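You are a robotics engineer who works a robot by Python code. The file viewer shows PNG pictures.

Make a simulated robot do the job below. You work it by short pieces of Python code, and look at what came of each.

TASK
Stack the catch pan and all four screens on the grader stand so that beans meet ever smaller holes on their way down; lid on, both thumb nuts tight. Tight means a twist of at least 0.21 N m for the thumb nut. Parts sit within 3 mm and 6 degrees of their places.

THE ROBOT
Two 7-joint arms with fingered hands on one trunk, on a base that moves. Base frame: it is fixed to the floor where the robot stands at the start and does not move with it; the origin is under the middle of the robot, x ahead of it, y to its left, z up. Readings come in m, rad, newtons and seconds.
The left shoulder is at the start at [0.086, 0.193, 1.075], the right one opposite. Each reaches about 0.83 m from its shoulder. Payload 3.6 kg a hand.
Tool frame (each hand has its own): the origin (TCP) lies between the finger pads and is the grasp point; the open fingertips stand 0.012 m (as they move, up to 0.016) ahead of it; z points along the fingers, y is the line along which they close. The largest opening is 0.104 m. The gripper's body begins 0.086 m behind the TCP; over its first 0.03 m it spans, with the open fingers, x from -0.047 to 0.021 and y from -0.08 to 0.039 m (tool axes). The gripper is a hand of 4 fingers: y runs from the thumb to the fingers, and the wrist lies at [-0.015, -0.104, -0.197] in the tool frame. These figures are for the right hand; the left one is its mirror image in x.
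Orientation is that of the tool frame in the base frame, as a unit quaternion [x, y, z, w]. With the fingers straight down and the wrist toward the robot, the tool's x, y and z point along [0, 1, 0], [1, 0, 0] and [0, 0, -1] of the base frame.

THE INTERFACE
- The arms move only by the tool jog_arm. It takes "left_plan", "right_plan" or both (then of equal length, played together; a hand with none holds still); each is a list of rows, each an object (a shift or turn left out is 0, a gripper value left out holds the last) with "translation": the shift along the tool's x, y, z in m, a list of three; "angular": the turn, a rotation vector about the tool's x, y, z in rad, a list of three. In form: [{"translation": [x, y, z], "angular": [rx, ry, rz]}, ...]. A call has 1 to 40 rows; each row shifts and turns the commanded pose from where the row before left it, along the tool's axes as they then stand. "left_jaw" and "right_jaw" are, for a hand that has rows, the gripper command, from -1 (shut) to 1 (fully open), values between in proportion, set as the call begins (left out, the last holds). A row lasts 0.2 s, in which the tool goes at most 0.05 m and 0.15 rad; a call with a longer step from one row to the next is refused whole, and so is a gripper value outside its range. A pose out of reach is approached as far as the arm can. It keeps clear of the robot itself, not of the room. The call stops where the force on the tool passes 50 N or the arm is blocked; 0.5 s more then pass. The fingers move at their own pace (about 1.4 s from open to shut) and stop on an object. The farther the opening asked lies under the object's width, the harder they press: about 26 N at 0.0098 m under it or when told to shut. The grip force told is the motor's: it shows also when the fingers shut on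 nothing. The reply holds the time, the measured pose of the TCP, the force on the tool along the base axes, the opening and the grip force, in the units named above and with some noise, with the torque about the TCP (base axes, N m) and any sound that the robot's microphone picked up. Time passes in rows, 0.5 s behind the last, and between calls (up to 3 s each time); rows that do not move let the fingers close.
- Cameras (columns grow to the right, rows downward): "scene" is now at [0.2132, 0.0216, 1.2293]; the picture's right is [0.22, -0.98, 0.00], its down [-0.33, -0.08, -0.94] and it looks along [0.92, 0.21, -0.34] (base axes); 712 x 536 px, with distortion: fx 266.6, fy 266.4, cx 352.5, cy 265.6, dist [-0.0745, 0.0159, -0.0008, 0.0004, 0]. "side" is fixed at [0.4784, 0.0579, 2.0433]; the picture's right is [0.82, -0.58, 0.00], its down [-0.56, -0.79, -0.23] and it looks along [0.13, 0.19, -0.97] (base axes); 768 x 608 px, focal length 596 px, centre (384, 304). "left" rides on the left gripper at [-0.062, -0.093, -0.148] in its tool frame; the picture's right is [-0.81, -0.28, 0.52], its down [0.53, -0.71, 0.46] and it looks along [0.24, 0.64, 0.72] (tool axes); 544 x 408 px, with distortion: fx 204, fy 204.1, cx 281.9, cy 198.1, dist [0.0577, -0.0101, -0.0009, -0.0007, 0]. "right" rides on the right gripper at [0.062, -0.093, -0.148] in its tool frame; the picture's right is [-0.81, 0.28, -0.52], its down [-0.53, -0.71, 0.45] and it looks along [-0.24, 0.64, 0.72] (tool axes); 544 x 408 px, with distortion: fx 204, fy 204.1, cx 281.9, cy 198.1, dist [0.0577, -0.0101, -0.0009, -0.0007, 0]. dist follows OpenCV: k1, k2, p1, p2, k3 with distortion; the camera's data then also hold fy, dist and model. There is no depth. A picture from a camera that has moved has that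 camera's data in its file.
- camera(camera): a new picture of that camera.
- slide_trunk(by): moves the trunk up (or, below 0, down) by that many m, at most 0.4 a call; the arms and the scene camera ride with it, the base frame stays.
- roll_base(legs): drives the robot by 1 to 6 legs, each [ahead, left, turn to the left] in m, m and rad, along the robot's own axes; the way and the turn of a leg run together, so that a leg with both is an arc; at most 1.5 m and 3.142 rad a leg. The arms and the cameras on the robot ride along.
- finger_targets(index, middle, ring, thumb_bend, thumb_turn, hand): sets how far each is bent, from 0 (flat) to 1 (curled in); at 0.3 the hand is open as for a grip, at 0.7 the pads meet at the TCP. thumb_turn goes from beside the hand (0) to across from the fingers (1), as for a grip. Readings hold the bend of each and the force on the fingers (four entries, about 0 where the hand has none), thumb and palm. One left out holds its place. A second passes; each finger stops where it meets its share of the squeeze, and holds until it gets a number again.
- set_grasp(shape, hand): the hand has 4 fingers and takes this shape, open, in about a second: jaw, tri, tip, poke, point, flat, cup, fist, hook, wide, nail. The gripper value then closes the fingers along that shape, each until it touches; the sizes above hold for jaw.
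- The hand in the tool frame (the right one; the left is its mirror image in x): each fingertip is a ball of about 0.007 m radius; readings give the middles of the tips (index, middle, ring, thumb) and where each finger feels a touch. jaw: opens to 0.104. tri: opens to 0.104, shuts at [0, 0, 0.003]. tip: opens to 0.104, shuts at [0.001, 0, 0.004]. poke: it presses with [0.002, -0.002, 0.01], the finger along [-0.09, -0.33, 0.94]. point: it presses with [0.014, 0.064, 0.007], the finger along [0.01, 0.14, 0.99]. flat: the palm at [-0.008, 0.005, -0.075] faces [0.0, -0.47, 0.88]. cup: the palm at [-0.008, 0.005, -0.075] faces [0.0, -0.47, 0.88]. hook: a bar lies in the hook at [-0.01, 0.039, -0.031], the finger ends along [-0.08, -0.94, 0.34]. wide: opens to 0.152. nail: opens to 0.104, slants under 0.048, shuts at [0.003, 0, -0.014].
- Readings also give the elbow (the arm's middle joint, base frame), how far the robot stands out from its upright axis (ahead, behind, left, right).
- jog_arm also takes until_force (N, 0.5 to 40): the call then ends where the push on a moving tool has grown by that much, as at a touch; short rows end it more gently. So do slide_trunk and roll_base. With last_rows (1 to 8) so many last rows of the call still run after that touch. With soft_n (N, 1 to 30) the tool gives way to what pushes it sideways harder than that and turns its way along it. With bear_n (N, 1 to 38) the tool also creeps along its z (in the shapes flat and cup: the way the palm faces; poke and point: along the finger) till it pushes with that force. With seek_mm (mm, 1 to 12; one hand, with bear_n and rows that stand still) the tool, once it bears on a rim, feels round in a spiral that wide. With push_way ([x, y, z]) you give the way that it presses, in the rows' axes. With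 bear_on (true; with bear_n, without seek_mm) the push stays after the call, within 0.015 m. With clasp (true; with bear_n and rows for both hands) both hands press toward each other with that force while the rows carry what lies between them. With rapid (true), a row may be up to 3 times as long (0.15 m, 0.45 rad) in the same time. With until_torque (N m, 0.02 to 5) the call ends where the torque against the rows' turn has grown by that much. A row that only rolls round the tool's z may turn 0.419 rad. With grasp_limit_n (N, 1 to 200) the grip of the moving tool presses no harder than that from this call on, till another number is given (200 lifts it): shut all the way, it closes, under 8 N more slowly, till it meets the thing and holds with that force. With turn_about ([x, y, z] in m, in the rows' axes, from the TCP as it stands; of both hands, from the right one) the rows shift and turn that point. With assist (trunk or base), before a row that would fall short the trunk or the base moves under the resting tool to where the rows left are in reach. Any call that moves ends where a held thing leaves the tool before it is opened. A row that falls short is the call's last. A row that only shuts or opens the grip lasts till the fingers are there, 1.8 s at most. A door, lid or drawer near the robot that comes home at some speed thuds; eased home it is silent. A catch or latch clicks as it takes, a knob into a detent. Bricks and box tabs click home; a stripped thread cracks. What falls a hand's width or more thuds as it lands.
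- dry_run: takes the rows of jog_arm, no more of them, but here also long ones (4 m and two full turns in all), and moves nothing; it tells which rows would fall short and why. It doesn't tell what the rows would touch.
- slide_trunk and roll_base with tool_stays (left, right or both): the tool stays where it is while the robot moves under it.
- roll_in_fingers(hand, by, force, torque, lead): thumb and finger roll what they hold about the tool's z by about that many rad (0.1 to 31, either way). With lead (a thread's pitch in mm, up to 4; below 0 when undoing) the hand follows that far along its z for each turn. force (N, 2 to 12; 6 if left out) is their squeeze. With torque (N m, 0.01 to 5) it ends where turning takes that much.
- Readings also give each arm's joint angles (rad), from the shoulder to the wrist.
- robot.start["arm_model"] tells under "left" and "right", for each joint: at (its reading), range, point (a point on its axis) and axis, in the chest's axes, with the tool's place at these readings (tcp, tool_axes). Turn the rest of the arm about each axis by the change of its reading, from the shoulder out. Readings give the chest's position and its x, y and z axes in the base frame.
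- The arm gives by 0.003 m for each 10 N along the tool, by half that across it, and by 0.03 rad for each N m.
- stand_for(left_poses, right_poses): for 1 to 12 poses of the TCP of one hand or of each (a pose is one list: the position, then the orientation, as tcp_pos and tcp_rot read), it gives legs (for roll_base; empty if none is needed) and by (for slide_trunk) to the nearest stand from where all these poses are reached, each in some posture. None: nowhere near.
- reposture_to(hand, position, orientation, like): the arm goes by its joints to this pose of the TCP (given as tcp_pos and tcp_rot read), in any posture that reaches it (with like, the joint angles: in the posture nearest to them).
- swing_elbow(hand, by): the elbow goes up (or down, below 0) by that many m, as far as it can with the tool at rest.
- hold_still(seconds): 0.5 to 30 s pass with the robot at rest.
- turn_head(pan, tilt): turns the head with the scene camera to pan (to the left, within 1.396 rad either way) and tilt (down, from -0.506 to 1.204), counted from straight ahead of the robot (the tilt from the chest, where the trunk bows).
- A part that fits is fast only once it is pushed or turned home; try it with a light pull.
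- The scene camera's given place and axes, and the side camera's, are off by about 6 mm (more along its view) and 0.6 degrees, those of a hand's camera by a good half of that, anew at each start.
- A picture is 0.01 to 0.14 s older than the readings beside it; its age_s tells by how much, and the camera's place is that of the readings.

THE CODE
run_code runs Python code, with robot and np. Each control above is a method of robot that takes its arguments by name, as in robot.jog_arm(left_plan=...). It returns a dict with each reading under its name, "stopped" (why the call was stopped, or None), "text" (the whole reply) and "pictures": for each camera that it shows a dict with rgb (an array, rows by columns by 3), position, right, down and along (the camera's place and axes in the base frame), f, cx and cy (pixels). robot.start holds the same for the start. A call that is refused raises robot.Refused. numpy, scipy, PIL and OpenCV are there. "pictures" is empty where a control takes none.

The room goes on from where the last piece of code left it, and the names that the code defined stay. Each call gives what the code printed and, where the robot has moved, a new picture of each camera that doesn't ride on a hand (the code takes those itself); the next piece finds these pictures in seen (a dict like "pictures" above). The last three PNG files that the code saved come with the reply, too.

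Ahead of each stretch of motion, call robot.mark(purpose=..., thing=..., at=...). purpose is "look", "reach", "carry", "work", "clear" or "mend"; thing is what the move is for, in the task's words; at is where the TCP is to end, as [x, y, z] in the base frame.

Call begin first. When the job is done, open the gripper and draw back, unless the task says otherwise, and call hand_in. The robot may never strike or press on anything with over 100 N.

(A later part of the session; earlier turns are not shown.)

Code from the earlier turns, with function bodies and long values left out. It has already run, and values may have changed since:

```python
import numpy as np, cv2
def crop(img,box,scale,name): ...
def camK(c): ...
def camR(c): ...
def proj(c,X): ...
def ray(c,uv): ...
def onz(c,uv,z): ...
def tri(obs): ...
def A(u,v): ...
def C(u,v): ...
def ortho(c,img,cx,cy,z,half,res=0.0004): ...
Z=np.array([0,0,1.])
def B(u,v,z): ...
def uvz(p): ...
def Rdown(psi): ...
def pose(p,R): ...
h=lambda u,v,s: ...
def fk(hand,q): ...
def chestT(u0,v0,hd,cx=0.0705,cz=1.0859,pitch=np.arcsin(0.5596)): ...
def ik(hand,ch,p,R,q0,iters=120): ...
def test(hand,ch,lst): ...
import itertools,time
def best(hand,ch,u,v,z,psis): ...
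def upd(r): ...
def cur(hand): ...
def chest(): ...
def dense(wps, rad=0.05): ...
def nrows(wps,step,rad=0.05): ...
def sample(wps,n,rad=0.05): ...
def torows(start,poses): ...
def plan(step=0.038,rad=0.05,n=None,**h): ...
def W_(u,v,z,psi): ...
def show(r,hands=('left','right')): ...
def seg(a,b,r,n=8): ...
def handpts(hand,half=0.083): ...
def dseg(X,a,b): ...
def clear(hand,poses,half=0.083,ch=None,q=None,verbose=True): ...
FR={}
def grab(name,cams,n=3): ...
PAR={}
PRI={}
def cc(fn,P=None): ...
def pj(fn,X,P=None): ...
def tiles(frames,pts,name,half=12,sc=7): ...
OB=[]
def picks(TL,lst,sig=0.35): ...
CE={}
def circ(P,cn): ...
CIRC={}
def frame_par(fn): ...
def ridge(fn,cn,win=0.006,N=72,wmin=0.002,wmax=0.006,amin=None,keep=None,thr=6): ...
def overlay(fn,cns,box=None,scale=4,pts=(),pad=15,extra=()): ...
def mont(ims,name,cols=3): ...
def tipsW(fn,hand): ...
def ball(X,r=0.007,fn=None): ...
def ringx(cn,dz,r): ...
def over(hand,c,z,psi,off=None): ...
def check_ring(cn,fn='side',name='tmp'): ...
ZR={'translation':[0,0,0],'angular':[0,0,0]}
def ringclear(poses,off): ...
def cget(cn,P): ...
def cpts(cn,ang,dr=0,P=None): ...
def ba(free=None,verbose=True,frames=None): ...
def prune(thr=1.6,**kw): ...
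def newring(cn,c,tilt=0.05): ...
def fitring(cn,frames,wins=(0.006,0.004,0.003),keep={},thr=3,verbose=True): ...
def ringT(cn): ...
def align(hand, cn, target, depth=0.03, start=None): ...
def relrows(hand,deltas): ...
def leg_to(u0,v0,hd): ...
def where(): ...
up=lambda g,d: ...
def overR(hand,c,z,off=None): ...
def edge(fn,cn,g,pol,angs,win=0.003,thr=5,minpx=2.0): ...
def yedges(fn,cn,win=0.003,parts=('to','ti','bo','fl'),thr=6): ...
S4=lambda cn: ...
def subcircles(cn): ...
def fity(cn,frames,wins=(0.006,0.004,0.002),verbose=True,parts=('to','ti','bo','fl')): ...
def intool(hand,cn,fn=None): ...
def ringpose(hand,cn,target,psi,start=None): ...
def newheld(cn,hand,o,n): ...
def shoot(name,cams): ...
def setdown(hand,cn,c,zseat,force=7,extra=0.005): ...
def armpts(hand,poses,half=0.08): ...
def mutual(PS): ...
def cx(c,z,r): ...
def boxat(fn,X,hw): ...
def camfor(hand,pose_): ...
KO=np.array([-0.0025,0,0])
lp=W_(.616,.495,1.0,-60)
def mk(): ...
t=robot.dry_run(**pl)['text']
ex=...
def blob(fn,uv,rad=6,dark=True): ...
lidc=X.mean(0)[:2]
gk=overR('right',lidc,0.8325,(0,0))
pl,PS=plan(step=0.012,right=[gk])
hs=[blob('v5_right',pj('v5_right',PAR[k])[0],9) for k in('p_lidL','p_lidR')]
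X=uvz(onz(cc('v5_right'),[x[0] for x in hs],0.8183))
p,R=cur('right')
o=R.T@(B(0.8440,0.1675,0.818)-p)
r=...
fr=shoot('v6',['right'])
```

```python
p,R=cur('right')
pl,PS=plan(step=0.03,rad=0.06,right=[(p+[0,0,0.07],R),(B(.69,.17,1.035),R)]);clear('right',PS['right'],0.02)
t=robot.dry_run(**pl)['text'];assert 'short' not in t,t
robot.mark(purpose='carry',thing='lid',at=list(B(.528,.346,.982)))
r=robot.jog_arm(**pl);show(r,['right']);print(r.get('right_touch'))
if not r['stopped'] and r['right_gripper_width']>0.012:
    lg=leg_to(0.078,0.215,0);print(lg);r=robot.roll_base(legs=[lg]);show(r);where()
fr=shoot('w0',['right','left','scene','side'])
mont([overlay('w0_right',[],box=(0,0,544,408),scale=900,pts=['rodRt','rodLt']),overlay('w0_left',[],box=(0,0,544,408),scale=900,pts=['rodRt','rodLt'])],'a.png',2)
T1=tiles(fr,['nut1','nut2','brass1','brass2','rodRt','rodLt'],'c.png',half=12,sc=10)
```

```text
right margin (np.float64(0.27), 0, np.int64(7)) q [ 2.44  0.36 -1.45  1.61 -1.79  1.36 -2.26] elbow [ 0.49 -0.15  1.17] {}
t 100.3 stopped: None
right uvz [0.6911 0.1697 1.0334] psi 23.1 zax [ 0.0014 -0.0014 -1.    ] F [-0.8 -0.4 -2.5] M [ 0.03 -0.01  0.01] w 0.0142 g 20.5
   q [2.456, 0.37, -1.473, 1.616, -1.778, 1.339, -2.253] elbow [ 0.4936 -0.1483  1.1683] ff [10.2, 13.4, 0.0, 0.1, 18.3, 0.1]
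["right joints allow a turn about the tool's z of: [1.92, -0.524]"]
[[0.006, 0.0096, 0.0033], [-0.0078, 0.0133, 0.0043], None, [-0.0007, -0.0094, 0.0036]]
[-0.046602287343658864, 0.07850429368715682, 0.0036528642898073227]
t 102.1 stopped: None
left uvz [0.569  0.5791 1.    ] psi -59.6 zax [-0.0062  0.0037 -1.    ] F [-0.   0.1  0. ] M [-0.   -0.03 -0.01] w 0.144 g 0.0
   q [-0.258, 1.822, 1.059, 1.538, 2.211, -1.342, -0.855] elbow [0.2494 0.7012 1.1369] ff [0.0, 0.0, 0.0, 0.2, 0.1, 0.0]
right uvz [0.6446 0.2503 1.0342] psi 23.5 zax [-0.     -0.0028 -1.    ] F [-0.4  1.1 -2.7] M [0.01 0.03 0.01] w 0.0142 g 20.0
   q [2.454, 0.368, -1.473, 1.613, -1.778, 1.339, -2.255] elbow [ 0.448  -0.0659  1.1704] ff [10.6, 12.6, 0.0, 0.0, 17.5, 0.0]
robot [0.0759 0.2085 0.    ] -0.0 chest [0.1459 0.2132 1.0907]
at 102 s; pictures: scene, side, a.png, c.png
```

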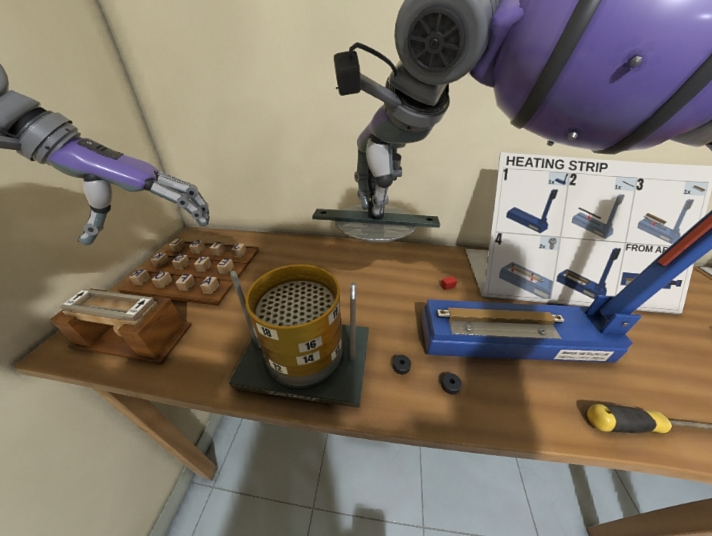

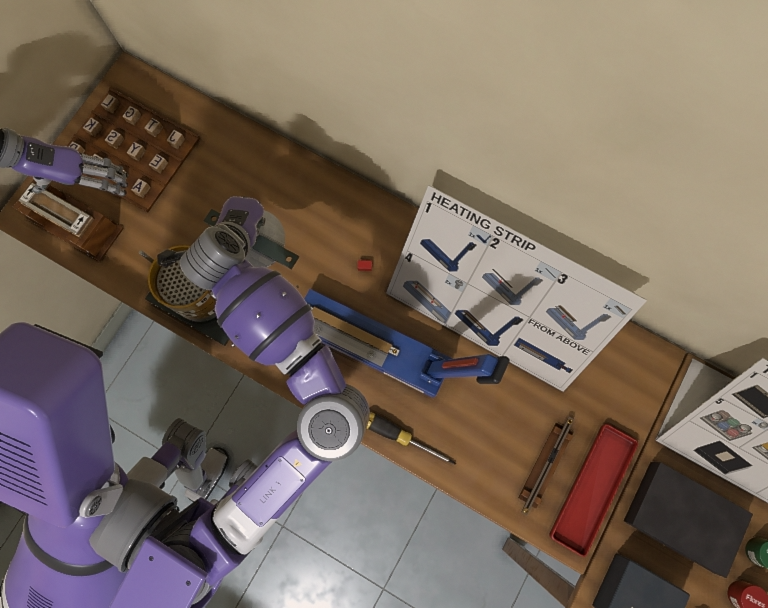

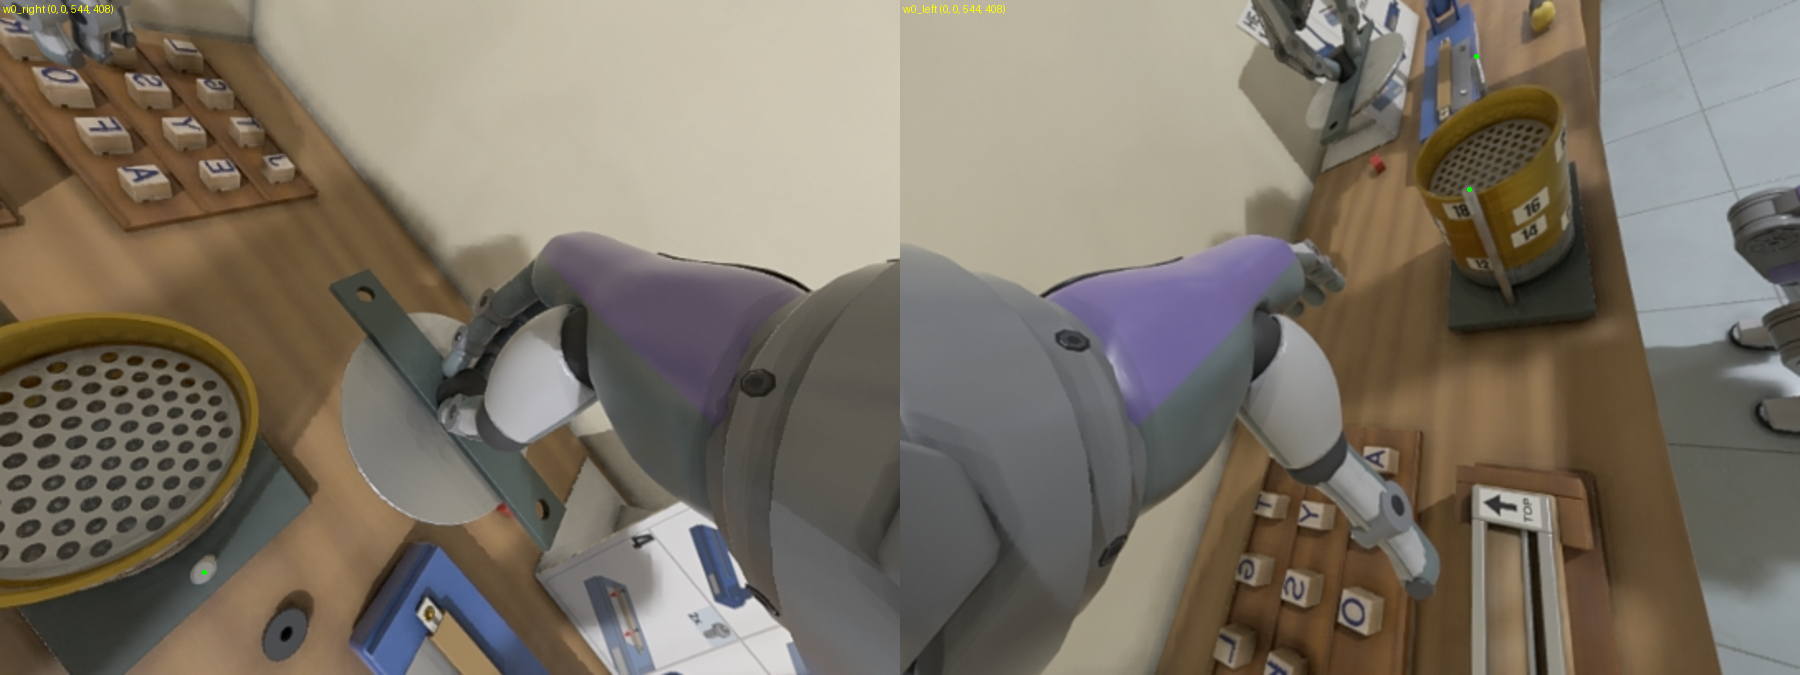

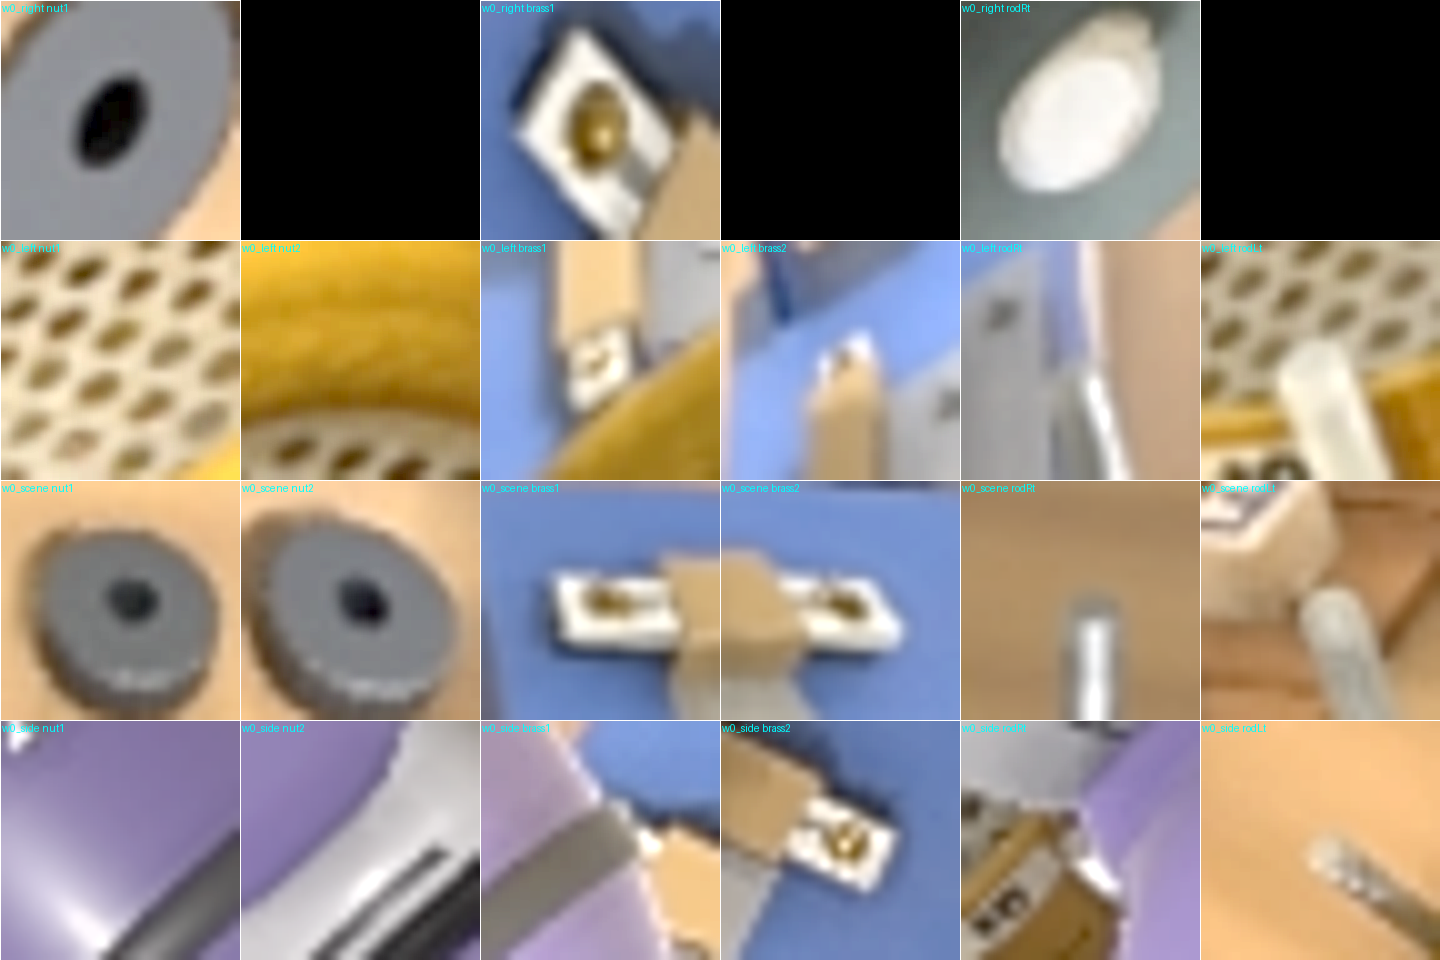

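```python
picks(T1,[(111,122),(598,128),(133,601),(363,602),(607,601),(845,604)],0.3);picks(T1,[(1072,124),(1316,362),(1095,608),(1332,610)],0.4)
for k in [k for k in CE if k[1].startswith('s18b') and k[0]=='v4_left']: del CE[k]
fity('s18b',['w0_right','w0_left','w0_scene'],(0.004,0.002))
PAR['ldim']=np.array([0.080,0.0048,0.0615,0.0058]) # half spacing, hole r, disc r, bar thickness
def lidpt(cn,P,x,y,dz):  # x along bar (to the left), y across (away), dz up
    u,v,z,a,b,w=P['c_'+cn];du=-x*np.sin(w)+y*np.cos(w);dv=x*np.cos(w)+y*np.sin(w)
    return (u+du-a*dz,v+dv-b*dz,z+a*du+b*dv+dz)
def newlid(cn,c,tilt=0.05):
    PAR['c_'+cn]=np.array(c,float);PRI['c_'+cn]=(PAR['c_'+cn].copy(),np.array([.02,.02,.02,tilt,tilt,.1]))
    ab=lambda P:tuple(P['c_'+cn][3:5])
    CIRC[cn+':L']=lambda P:lidpt(cn,P,P['ldim'][0],0,0)+(P['ldim'][1],)+ab(P)
    CIRC[cn+':R']=lambda P:lidpt(cn,P,-P['ldim'][0],0,0)+(P['ldim'][1],)+ab(P)
    CIRC[cn+':D']=lambda P:lidpt(cn,P,0,0,-P['ldim'][3])+(P['ldim'][2],)+ab(P)
def ledges(fn,cn,win,parts='LRD'):
    img=FR[fn]['rgb'].astype(float);g=img.mean(2);n=[]
    for k in parts:
        if k in'LR': n.append(edge(fn,cn+':'+k,g,0,np.arange(20)*2*np.pi/20,min(win,0.0025),3,1.3))
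        else:
            A_=np.arange(90)*2*np.pi/90;A_=A_[np.abs(np.cos(A_))>0.25]
            u,v,z=CIRC[cn+':D'](PAR)[:3];cp=uvz(cc(fn)['position']);face=((cp[:2]-[u,v])@np.c_[np.cos(A_),np.sin(A_)].T-0.06)/(cp[2]-z)
            n.append(edge(fn,cn+':D',img@np.array([-0.6,0,1.2]),0,A_[face<0.25],win,3))
    return n
def fitlid(cn,frames,wins=(0.004,0.002,0.0015),parts={},free=None):
    free=free or ['c_'+cn]
    for w in wins:
        for fn in frames: ledges(fn,cn,w,parts.get(fn,'LRD'))
        ba(free=free,frames=frames,verbose=False)
    prune(2.0,free=free,frames=frames);P_=ba(free=free,frames=frames,verbose=False)
    print(cn,PAR['c_'+cn],{k[1]+k[2][len(cn):]:(round(float(np.sqrt(np.mean(v**2))),1),len(v)) for k,v in P_.items() if k[0]=='c' and k[2].startswith(cn)})
    print('   holes',np.array(CIRC[cn+':L'](PAR)[:3]),np.array(CIRC[cn+':R'](PAR)[:3]))
L3=lambda cn:[cn+':'+k for k in'LRD']
newlid('lid0',[0.8447,0.168,0.8183,0,0,0.009],0.0005)
frs=['v0_right','v4_right','v5_right','s1_left','s2_left','s0_side']
fitlid('lid0',frs,free=['c_lid0','ldim']);print(PAR['ldim'])
p,R=cur('right');c=uvz(p+R@np.array([-0.0015,0.002,0.0145]));newlid('lid1',[*c,0,0,0.012])
hs=[blob('w0_right',uv,9,False)[0] for uv in[(221,178),(327,308)]];print(hs,uvz(onz(cc('w0_right'),hs,c[2])))
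fitlid('lid1',['w0_right']);fitlid('lid1',['w0_right','w0_scene','w0_left'],(0.002,0.0015))
mont([overlay('v4_right',L3('lid0'),scale=600)]+[overlay(f,L3('lid1'),scale=600) for f in['w0_right','w0_scene','w0_left']],'a.png',2)
```

```text
s18b [0.5275 0.346  0.9589 0.0051 0.0008] {'w0_right:to': (0.9, 40), 'w0_right:fl': (1.0, 25), 'w0_left:to': (1.2, 32), 'w0_left:ti': (1.1, 24), 'w0_left:fl': (0.6, 7), 'w0_scene:to': (0.8, 68), 'w0_scene:ti': (0.6, 35), 'w0_scene:fl': (0.4, 58)}
lid0 [0.8449 0.1678 0.8176 0.     0.0001 0.0063] {'v0_right:L': (0.8, 20), 'v0_right:R': (0.8, 17), 'v0_right:D': (0.7, 61), 'v4_right:L': (1.1, 20), 'v4_right:R': (1.0, 20), 'v4_right:D': (1.1, 44), 'v5_right:L': (1.1, 18), 'v5_right:R': (1.1, 19), 'v5_right:D': (1.0, 35), 's1_left:L': (0.9, 20), 's1_left:R': (0.8, 20), 's1_left:D': (0.8, 45), 's2_left:L': (0.7, 20), 's2_left:R': (0.9, 20), 's2_left:D': (0.8, 34), 's0_side:L': (0.7, 20), 's0_side:R': (0.7, 20), 's0_side:D': (0.4, 55)}
   holes [0.8444 0.2475 0.8176] [0.8455 0.088  0.8176]
[0.0798 0.0048 0.0616 0.0056]
[array([221.6213, 175.4873]), array([329.0468, 307.3772])] [[0.6466 0.3301 1.0197]
 [0.6469 0.1702 1.0197]]
lid1 [ 0.6465  0.2497  1.0177 -0.0307  0.0058  0.0115] {'w0_right:L': (0.9, 19), 'w0_right:R': (0.8, 14), 'w0_right:D': (0.4, 39)}
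   holes [0.6456 0.3294 1.0182] [0.6474 0.1699 1.0172]
lid1 [ 0.6467  0.2495  1.0176 -0.0104  0.009   0.0098] {'w0_right:L': (1.0, 17), 'w0_right:R': (0.8, 14), 'w0_right:D': (0.8, 39), 'w0_scene:L': (0.6, 16), 'w0_scene:D': (0.7, 28), 'w0_left:L': (0.7, 20), 'w0_left:R': (0.8, 13), 'w0_left:D': (0.9, 32)}
   holes [0.646  0.3292 1.0183] [0.6475 0.1697 1.0168]
at 102 s; pictures: a.png
```

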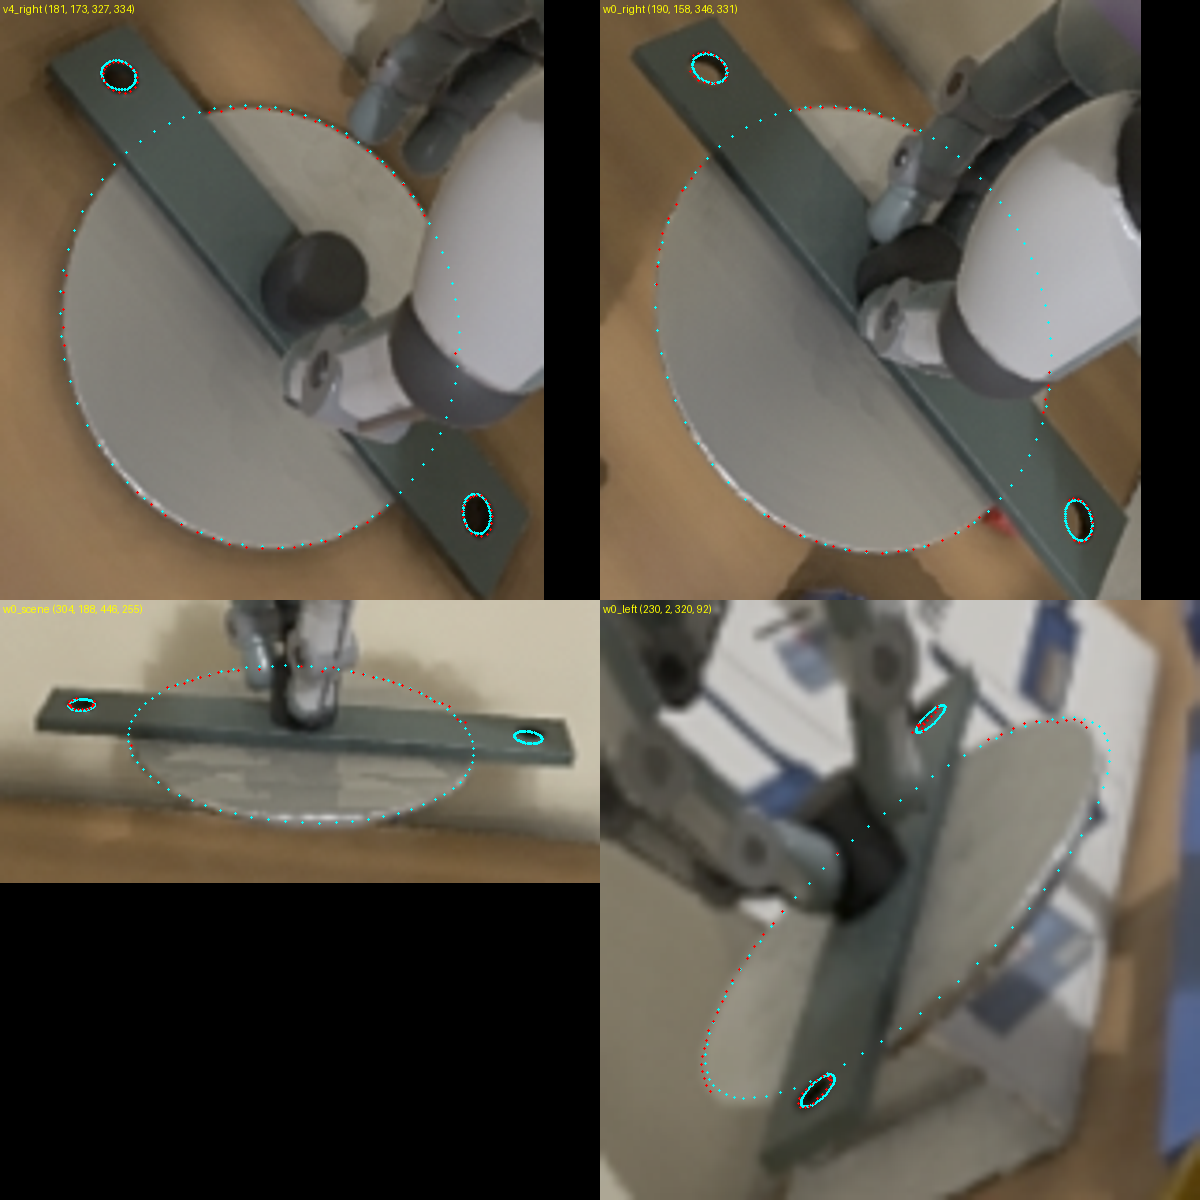

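```python
for k in [k for k in CE if k[1].split(':')[0] in('t','spanh','hpan','h12b','h12c','s12','h14b','h16','s16','s16b','h18','s16c')]: del CE[k]
for k in['t','spanh','hpan','h12b','h12c','s12','h14b','h16','s16','s16b','h18','s16c']: PAR.pop('c_'+k,None)
t0=time.time();_=ba(verbose=['cam','c_lid','ldim','c_s18','c_seat','fr_w0','p_rod','p_nut']);print(time.time()-t0)
```

```text
cam_side [-0.001   0.0051 -0.0014  0.0008  0.0032  0.0006] +- [1.3 1.5 1.1 1.2 0.9 0.4]
cam_scene [-0.0043  0.0061  0.0037 -0.0064 -0.0047  0.0004] +- [0.5 0.9 0.6 0.8 0.6 0.7]
cam_left [-0.0031  0.0009 -0.0054 -0.0019 -0.005  -0.0065] +- [0.6 0.6 0.8 0.7 0.7 0.6]
cam_right [ 0.0027  0.0011 -0.0027 -0.0014 -0.0016  0.0005] +- [0.7 0.6 0.8 0.8 0.9 0.8]
p_nut1 [0.5383 0.1858 0.8176] +- [0.4 0.4 1. ]
p_nut2 [0.514  0.109  0.8179] +- [0.4 0.4 1. ]
p_rodRt [0.5281 0.2653 0.9839] +- [0.4 0.4 1.1]
p_rodLt [0.5273 0.4254 0.983 ] +- [0.5 0.5 1.1]
c_seat [0.528  0.3457 0.8294 0.0595] +- [0.4 0.4 1.  0.1]
c_s18 [0.5278 0.3449 0.9594 0.009  0.0015] +- [0.4 0.4 1.1 2.3 2.3]
c_s18b [ 0.5278  0.3454  0.9595  0.0067 -0.0005] +- [0.4 0.4 1.  1.7 1.5]
fr_w0_right [ 0.0004  0.0002 -0.0002 -0.      0.0002  0.0014] +- [0.3 0.3 0.3 0.8 0.9 1.1]
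fr_w0_left [-0.0001  0.0002 -0.0001 -0.0001 -0.0003  0.0001] +- [0.3 0.3 0.4 0.8 0.9 0.9]
fr_w0_scene [-0.0001  0.0001 -0.0001  0.0002  0.0001  0.0004] +- [0.3 0.3 0.3 0.7 0.7 0.8]
ldim [0.08   0.0049 0.0616 0.0059] +- [0.1 0.  0.1 0.1]
c_lid0 [0.8456 0.167  0.8183 0.0002 0.0001 0.0068] +- [0.4 0.4 1.1 0.5 0.5 1.3]
c_lid1 [ 0.6473  0.2486  1.0189 -0.0225  0.0039  0.0116] +- [0.4 0.4 1.  3.2 1.7 2.3]
{'s6_left': (0.8, 10), 's6_scene': (0.7, 10), 's9_scene': (0.7, 14), 'w0_right': (0.9, 6), 't0_scene 18': (0.7, 19), 't0_scene 16': (0.7, 40), 't0_right 12': (0.7, 31), 't1_left 12:to': (0.9, 39), 't1_left 12:bo': (0.8, 17), 's1_left 16:ti': (0.9, 33), 's1_left 16:bo': (0.7, 23), 't0_scene 12:ti': (0.8, 42), 's8_right 12:ti': (0.8, 36), 's2_left 16:ti': (0.8, 26), 'u6_scene s14:to': (0.8, 61), 'u6_scene s14:ti': (0.8, 37), 'u6_scene s14:bo': (0.9, 9), 'u6_side s14:to': (1.1, 55), 'u6_side s14:ti': (1.0, 28), 'u6_side s14:bo': (1.3, 12), 'v3_scene s18:to': (1.1, 26), 'v3_side s18:to': (0.7, 9), 'v3_side s18:bo': (1.0, 13), 'v4_scene s18b:ti': (0.8, 38), 'v4_side s18b:to': (0.9, 56), 'v4_side s18b:ti': (0.7, 38), 'v4_side s18b:bo': (1.1, 13), 'w0_left s18b:to': (0.7, 29), 'w0_left s18b:ti': (0.7, 22), 'w0_left s18b:fl': (0.7, 7), 's0_side lid0:L': (0.9, 20), 's0_side lid0:R': (0.7, 20), 'w0_left lid1:R': (1.0, 13)}
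31.3800106048584
at 102 s; pictures: none, as the robot has not moved
```

```python
def lidT(cn):
    u,v,z,a,b,w=PAR['c_'+cn];n=B(-a,-b,1);n/=np.linalg.norm(n);x=B(-np.sin(w),np.cos(w),0);x-=n*(x@n);x/=np.linalg.norm(x)
    return B(u,v,z),np.array([x,np.cross(n,x),n]).T
def lidpose(cn,target,w,start=None):
    p,R=start or cur('right');c,Rl=lidT(cn);x=B(-np.sin(w),np.cos(w),0);Rt=np.array([x,np.cross(Z,x),Z]).T;dR=Rt@Rl.T
    return B(*target)+dR@(p-c),dR@R
def lid_intool(cn):
    p,R=cur('right');c,Rl=lidT(cn);return R.T@(c-p),R.T@Rl
def lid_from(cn,o,Ro):
    p,R=cur('right');c=uvz(p+R@o);Rl=R@Ro;n=uvz(Rl[:,2]);x=uvz(Rl[:,0]);newlid(cn,[*c,-n[0]/n[2],-n[1]/n[2],np.arctan2(-x[0],x[1])],0.02)
RC=np.array([0.5277,0.3454]);RW=0.005
PAR['c_lid1'][3]=-0.018
o,Ro=lid_intool('lid1');w=lidpose('lid1',(*RC,0.9955),RW)
pl,PS=plan(step=0.026,rad=0.012,right=[up(w,0.024),w]);clear('right',PS['right'],0.02);n=len(PS['right']);PS['left']=[cur('left')]*n;mutual(PS)
print([uvz(p+R@o).round(3).tolist() for p,R in PS['right']])
t=robot.dry_run(**pl)['text'];assert 'short' not in t,t
r=robot.jog_arm(**pl);show(r,['right']);print(uvz(w[0]))
fr=shoot('w1',['right','left','scene','side']);lid_from('lid2',o,Ro);print(PAR['c_lid2'])
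fitlid('lid2',['w1_right'],(0.003,0.002,0.0015))
ims=[overlay(f,L3('lid2'),scale=750,pts=['rodRt','rodLt']) for f in fr];mont(ims,'a.png',2)
```

```text
right margin (np.float64(0.45), 6, np.int64(1)) q [ 2.49  0.14 -1.47  1.87 -1.86  1.48 -1.78] elbow [0.46 0.01 1.18] {}
mutual [0.21 0.2  0.18 0.15 0.13 0.11 0.1  0.1  0.1 ]
[[0.641, 0.254, 1.019], [0.627, 0.265, 1.019], [0.607, 0.281, 1.019], [0.587, 0.297, 1.019], [0.567, 0.314, 1.019], [0.547, 0.33, 1.019], [0.53, 0.343, 1.017], [0.528, 0.345, 1.003], [0.528, 0.345, 0.995]]
t 104.3 stopped: None
right uvz [0.5249 0.3487 1.0115] psi 23.2 zax [ 0.0112 -0.0086 -0.9999] F [-0.1 -0.4 -2. ] M [ 0.02 -0.02 -0.02] w 0.0139 g 19.8
   q [2.508, 0.133, -1.478, 1.854, -1.84, 1.463, -1.784] elbow [0.4539 0.005  1.1886] ff [10.1, 12.1, 0.1, 0.1, 16.6, 0.0]
["right joints allow a turn about the tool's z of: [1.571, -0.873]"]
[0.5247 0.3472 1.0107]
[ 0.5278  0.3469  0.9962 -0.0067 -0.0018  0.0071]
lid2 [ 0.5268  0.3457  0.9965  0.0004  0.0017 -0.02  ] {'w1_right:L': (0.7, 17), 'w1_right:R': (0.8, 19), 'w1_right:D': (0.4, 39)}
   holes [0.5284 0.4257 0.9966] [0.5252 0.2657 0.9963]
at 104 s; pictures: scene, side, a.png
```

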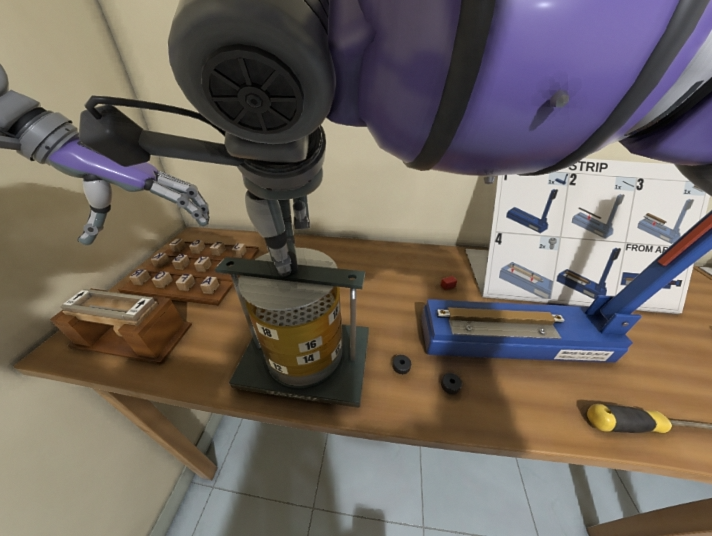

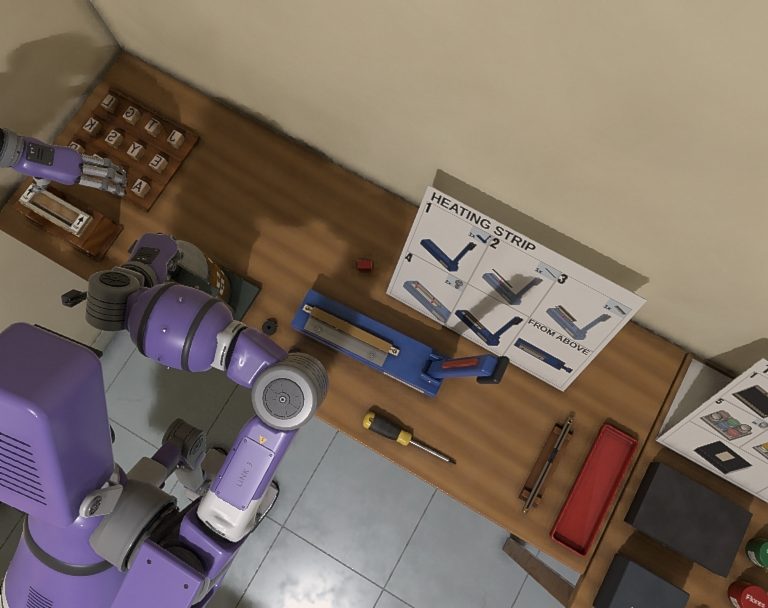

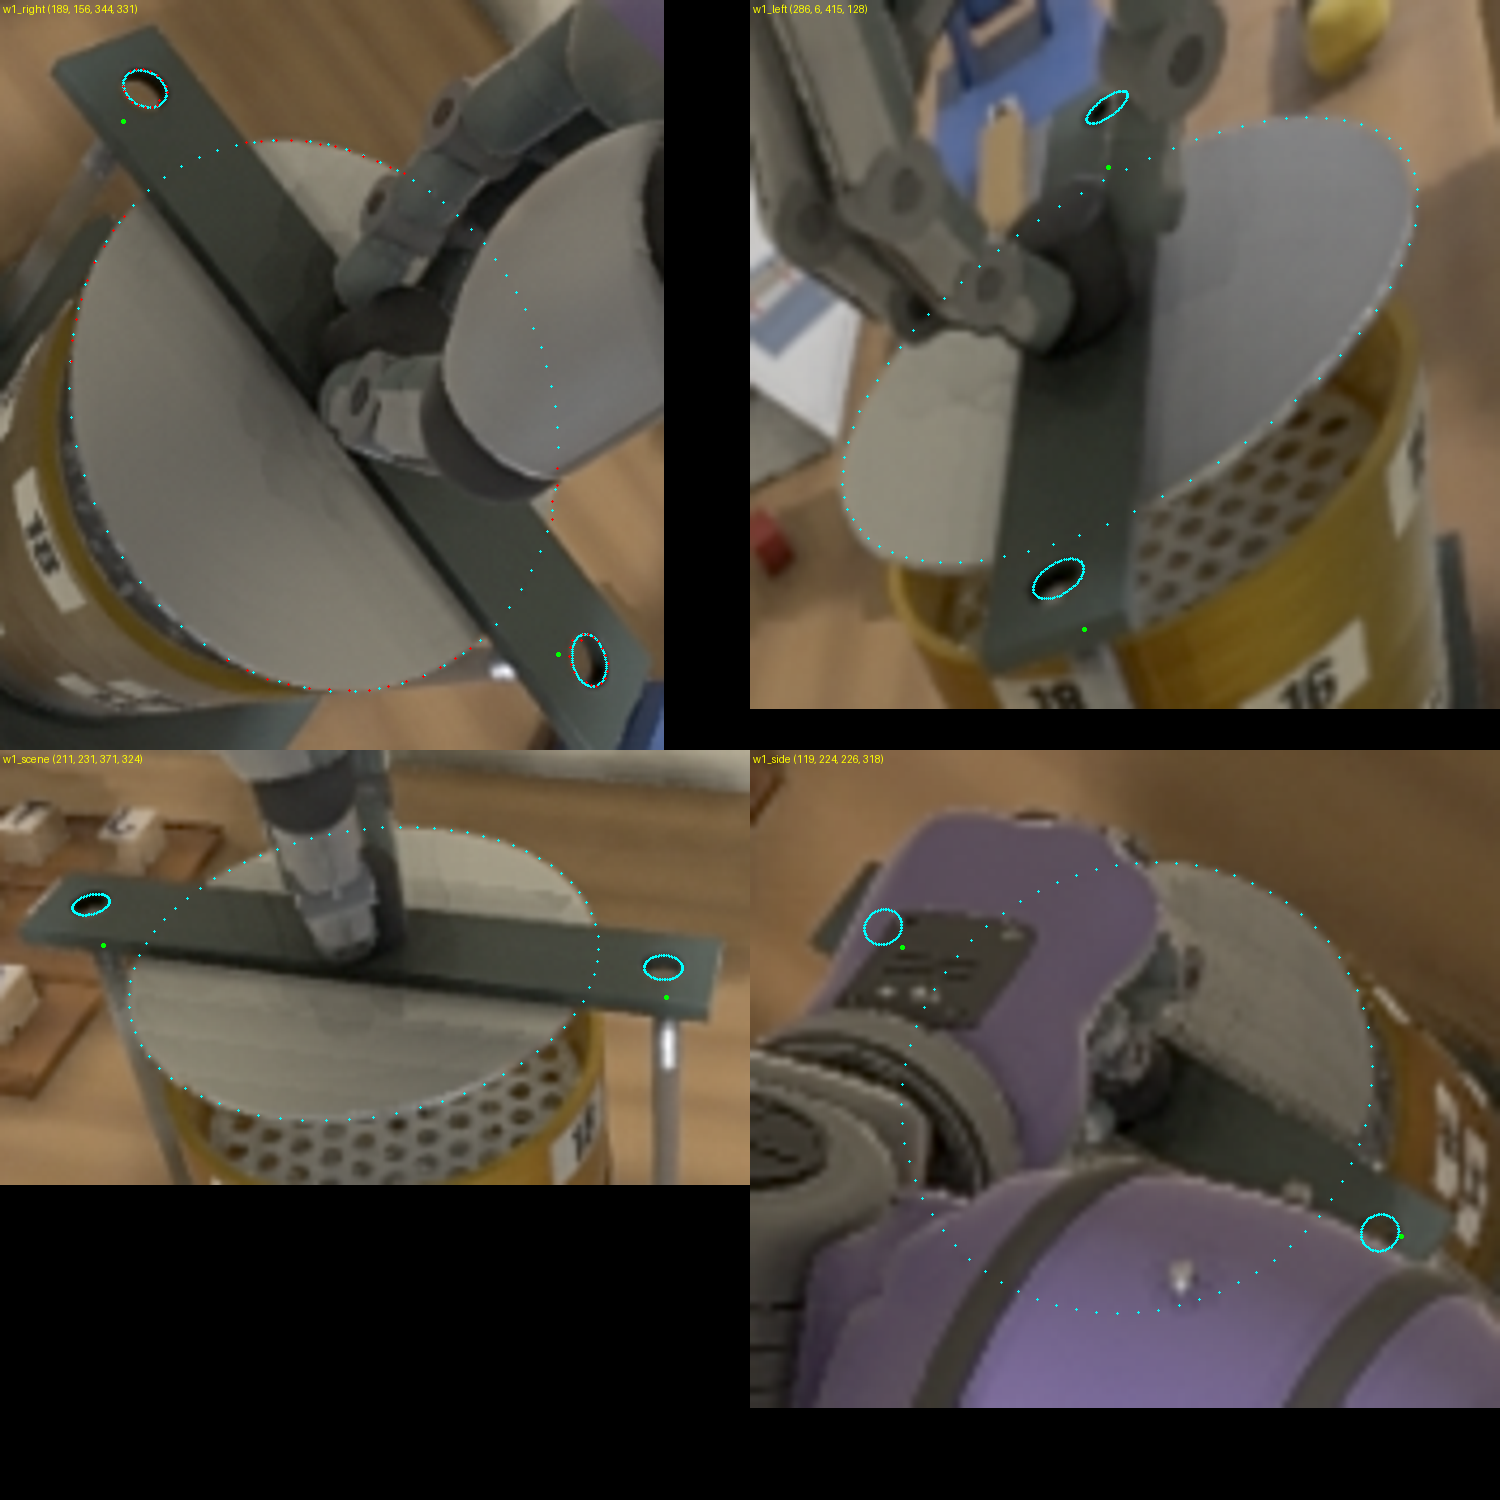

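```python
fitlid('lid2',fr[:3],(0.002,0.0015))
o,Ro=lid_intool('lid2');w=lidpose('lid2',(*RC,0.9935),RW);print(uvz(cur('right')[0]),uvz(w[0]))
r=robot.jog_arm(right_plan=torows(cur('right'),sample([cur('right'),w],2)));show(r,['right']);print(r['right_fingertips'])
fr=shoot('w2',['right','left','scene']);lid_from('lid3',o,Ro);print(PAR['c_lid3'])
fitlid('lid3',['w2_right'],(0.003,0.002,0.0015));fitlid('lid3',fr[1:],(0.002,0.0015));fitlid('lid3',fr,(0.002,0.0015))
def rodx(k,zs=(0.96,0.97,0.9835)): return np.vstack([cx(PAR[k],z,0.004) for z in zs])
ims=[overlay(f,L3('lid3'),scale=750,extra=[rodx('p_rodRt'),rodx('p_rodLt')]) for f in fr];mont(ims,'a.png',2)
```

```text
lid2 [ 0.527   0.3459  0.9966 -0.006   0.0005 -0.0227] {'w1_right:L': (0.8, 19), 'w1_right:R': (0.7, 18), 'w1_right:D': (0.6, 38), 'w1_left:L': (0.9, 16), 'w1_left:R': (0.9, 18), 'w1_left:D': (0.7, 41), 'w1_scene:L': (0.9, 20), 'w1_scene:R': (0.3, 14), 'w1_scene:D': (0.6, 35)}
   holes [0.5288 0.4259 0.9966] [0.5252 0.2659 0.9966]
[0.5249 0.3487 1.0115] [0.5255 0.3481 1.0084]
t 105.0 stopped: None
right uvz [0.5248 0.3475 1.0073] psi 24.6 zax [ 0.0198 -0.0057 -0.9998] F [ 0.4 -0.3 -2.3] M [-0.01  0.02 -0.02] w 0.013 g 20.0
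   q [2.499, 0.143, -1.485, 1.871, -1.857, 1.445, -1.798] elbow [0.4527 0.0041 1.1857] ff [10.2, 12.4, 0.1, 0.0, 16.9, 0.1]
["right joints allow a turn about the tool's z of: [1.745, -0.873]"]
[[0.0087, 0.0121, 0.0041], [-0.009, 0.0161, 0.0047], [-0.0257, -0.0033, -0.0651], [0.001, -0.0135, 0.0023]]
[0.5271 0.3448 0.9924 0.0023 0.003  0.0008]
lid3 [ 0.5283  0.3449  0.9931 -0.0005 -0.0093 -0.0101] {'w2_right:L': (1.0, 18), 'w2_right:R': (0.6, 18), 'w2_right:D': (0.4, 36)}
   holes [0.5291 0.4248 0.9924] [0.5275 0.2649 0.9939]
lid3 [ 0.5281  0.3451  0.992  -0.0055 -0.0135 -0.0108] {'w2_left:L': (0.3, 14), 'w2_left:R': (0.6, 17), 'w2_left:D': (0.5, 39), 'w2_scene:L': (1.0, 20), 'w2_scene:R': (0.9, 17), 'w2_scene:D': (0.5, 40)}
   holes [0.5289 0.425  0.991 ] [0.5272 0.2651 0.9931]
lid3 [ 0.5283  0.345   0.9923 -0.0077 -0.0128 -0.0095] {'w2_right:L': (1.0, 14), 'w2_right:R': (0.9, 19), 'w2_right:D': (0.8, 36), 'w2_left:L': (0.6, 15), 'w2_left:R': (0.8, 17), 'w2_left:D': (0.6, 40), 'w2_scene:L': (1.0, 20), 'w2_scene:R': (1.0, 18), 'w2_scene:D': (0.6, 41)}
   holes [0.5291 0.425  0.9913] [0.5275 0.265  0.9934]
at 105 s; pictures: scene, side, a.png
```

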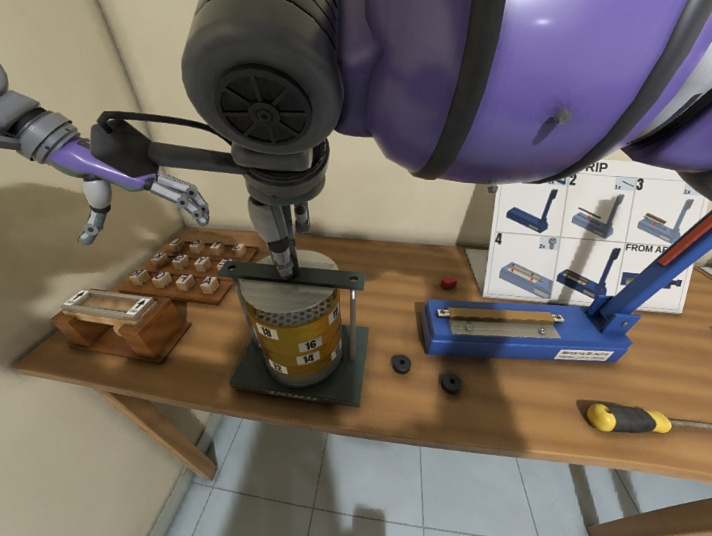

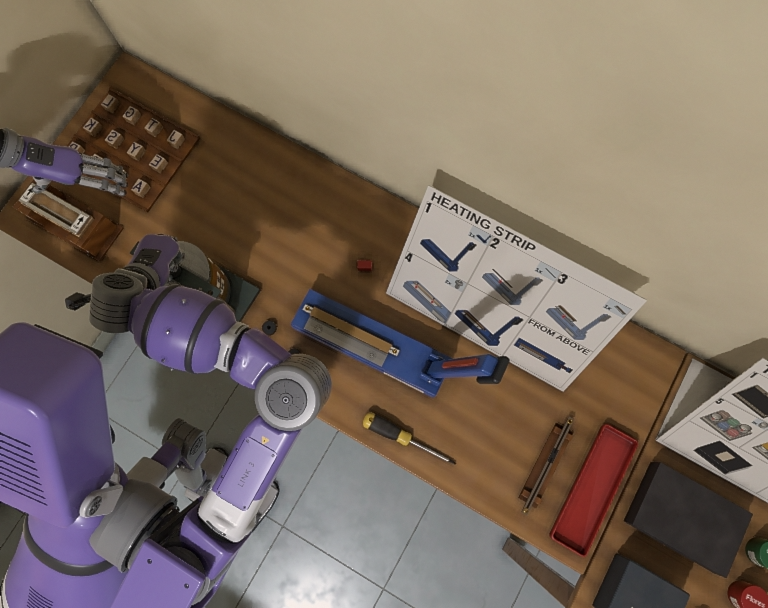

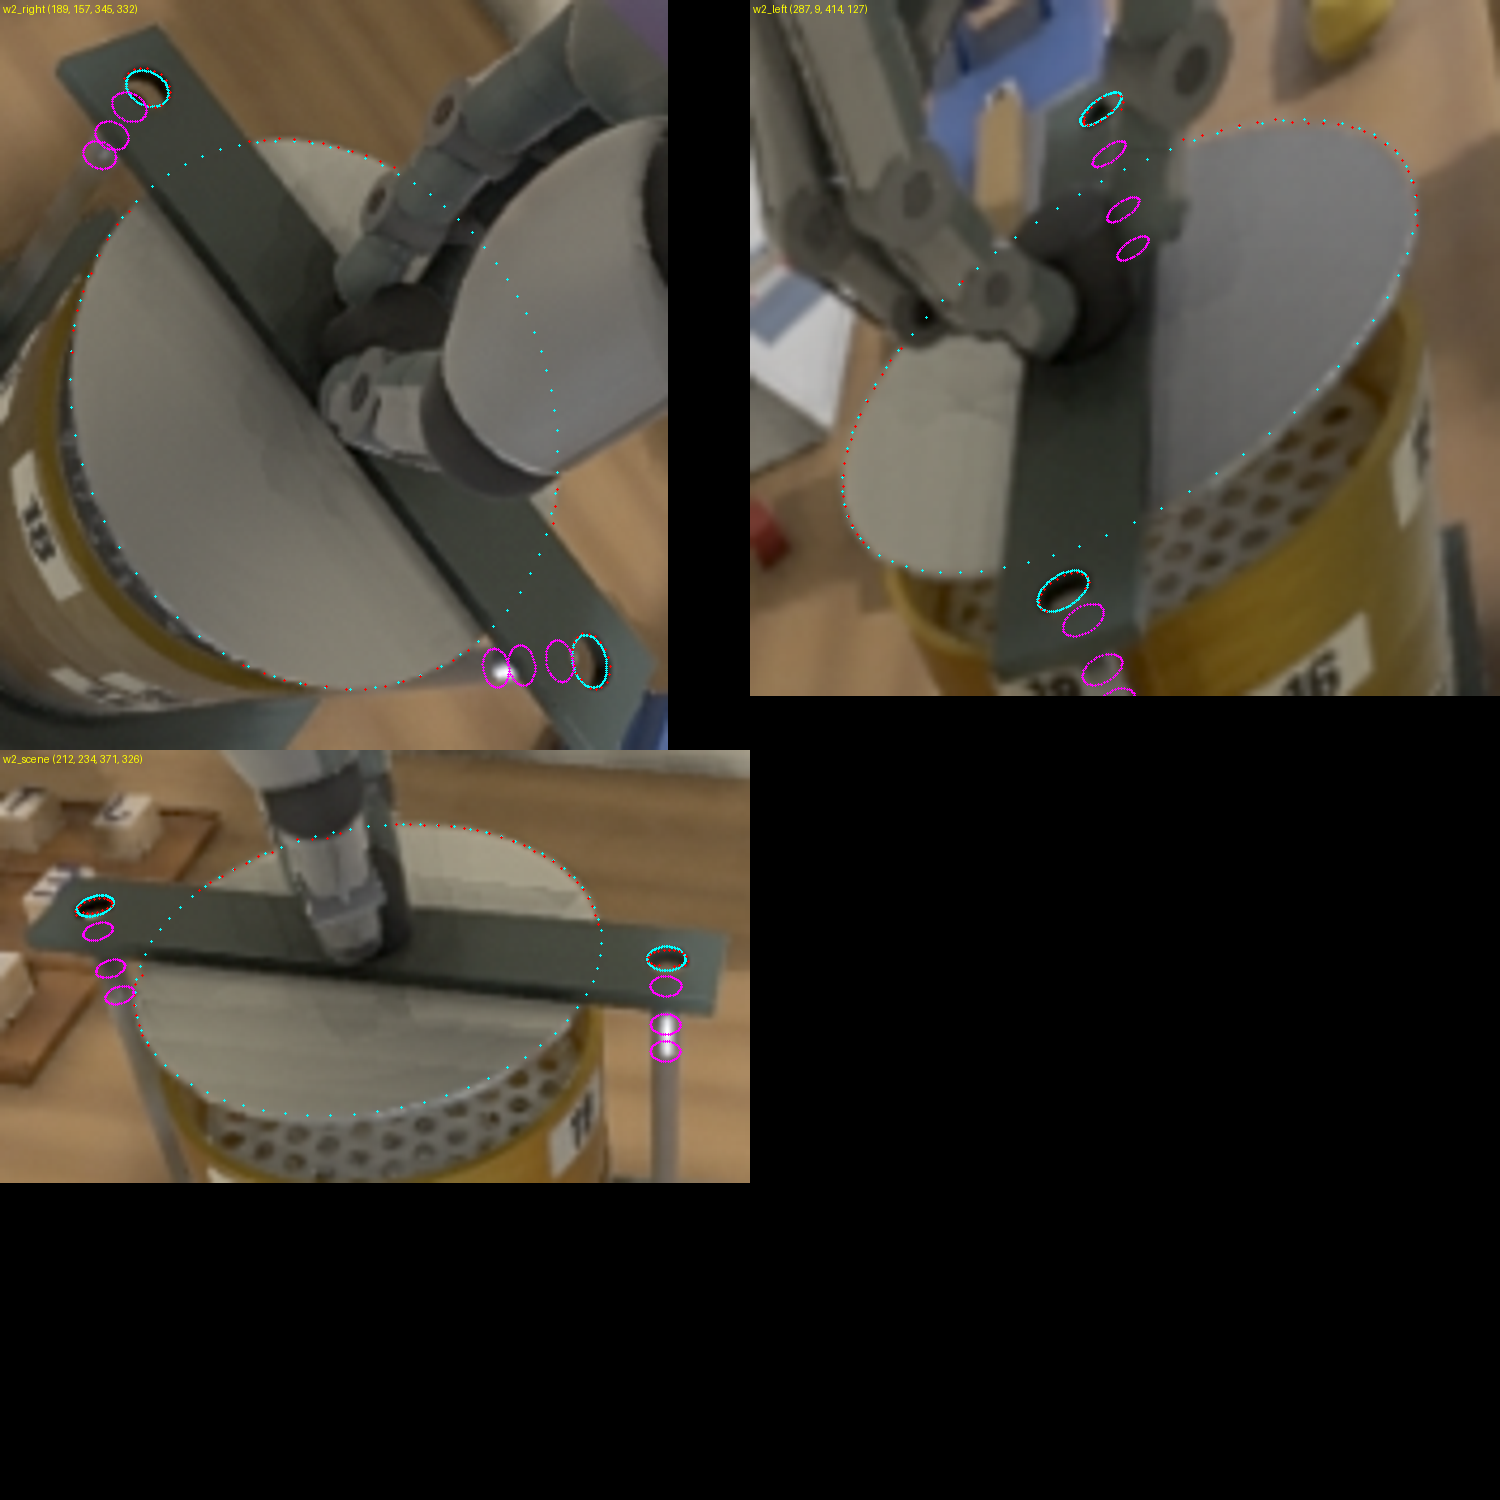

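```python
o,Ro=lid_intool('lid3');PAR['c_lid3'][3:5]*=0.5
w=lidpose('lid3',(RC[0]-0.0002,RC[1],0.9918),RW+0.006);w2=(w[0]-[0,0,0.0095],w[1]);print(uvz(cur('right')[0]),uvz(w[0]))
rows=torows(cur('right'),[w,w]+[(w[0]+(w2[0]-w[0])*t,w[1]) for t in(0.25,0.5,0.75,1)])
r=robot.jog_arm(right_plan=rows,until_force=2.5);show(r,['right']);print(r['right_fingertips'])
fr=shoot('w3',['right','left','scene']);lid_from('lid4',o,Ro);print(PAR['c_lid4'])
fitlid('lid4',fr,(0.003,0.002,0.0015))
ims=[overlay(f,L3('lid4')[2:],scale=750,pad=40) for f in fr];mont(ims,'a.png',2)
```

```text
[0.5248 0.3475 1.0073] [0.5239 0.3477 1.0068]
t 106.7 stopped: None
right uvz [0.5242 0.3473 0.9962] psi 25.6 zax [ 0.0269  0.0016 -0.9996] F [-0.9  0.2 -3.4] M [0.   0.01 0.  ] w 0.013 g 19.8
   q [2.478, 0.154, -1.499, 1.899, -1.888, 1.424, -1.792] elbow [0.4561 0.0001 1.1818] ff [9.9, 12.4, 0.1, 0.0, 17.0, 0.0]
["right joints allow a turn about the tool's z of: [1.745, -0.873]"]
[[0.0087, 0.0121, 0.0041], [-0.009, 0.0161, 0.0047], [-0.0257, -0.0033, -0.0651], [0.001, -0.0135, 0.0023]]
[ 0.5278  0.3449  0.9812 -0.0006 -0.006   0.0077]
lid4 [ 0.5276  0.3449  0.9822 -0.0007 -0.0066 -0.0028] {'w3_right:L': (1.2, 13), 'w3_right:R': (0.9, 18), 'w3_right:D': (0.7, 36), 'w3_left:L': (0.8, 15), 'w3_left:R': (1.0, 12), 'w3_left:D': (0.3, 40), 'w3_scene:L': (0.7, 16), 'w3_scene:R': (1.0, 14), 'w3_scene:D': (0.6, 39)}
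   holes [0.5278 0.4249 0.9816] [0.5274 0.2649 0.9827]
at 107 s; pictures: scene, side, a.png
```

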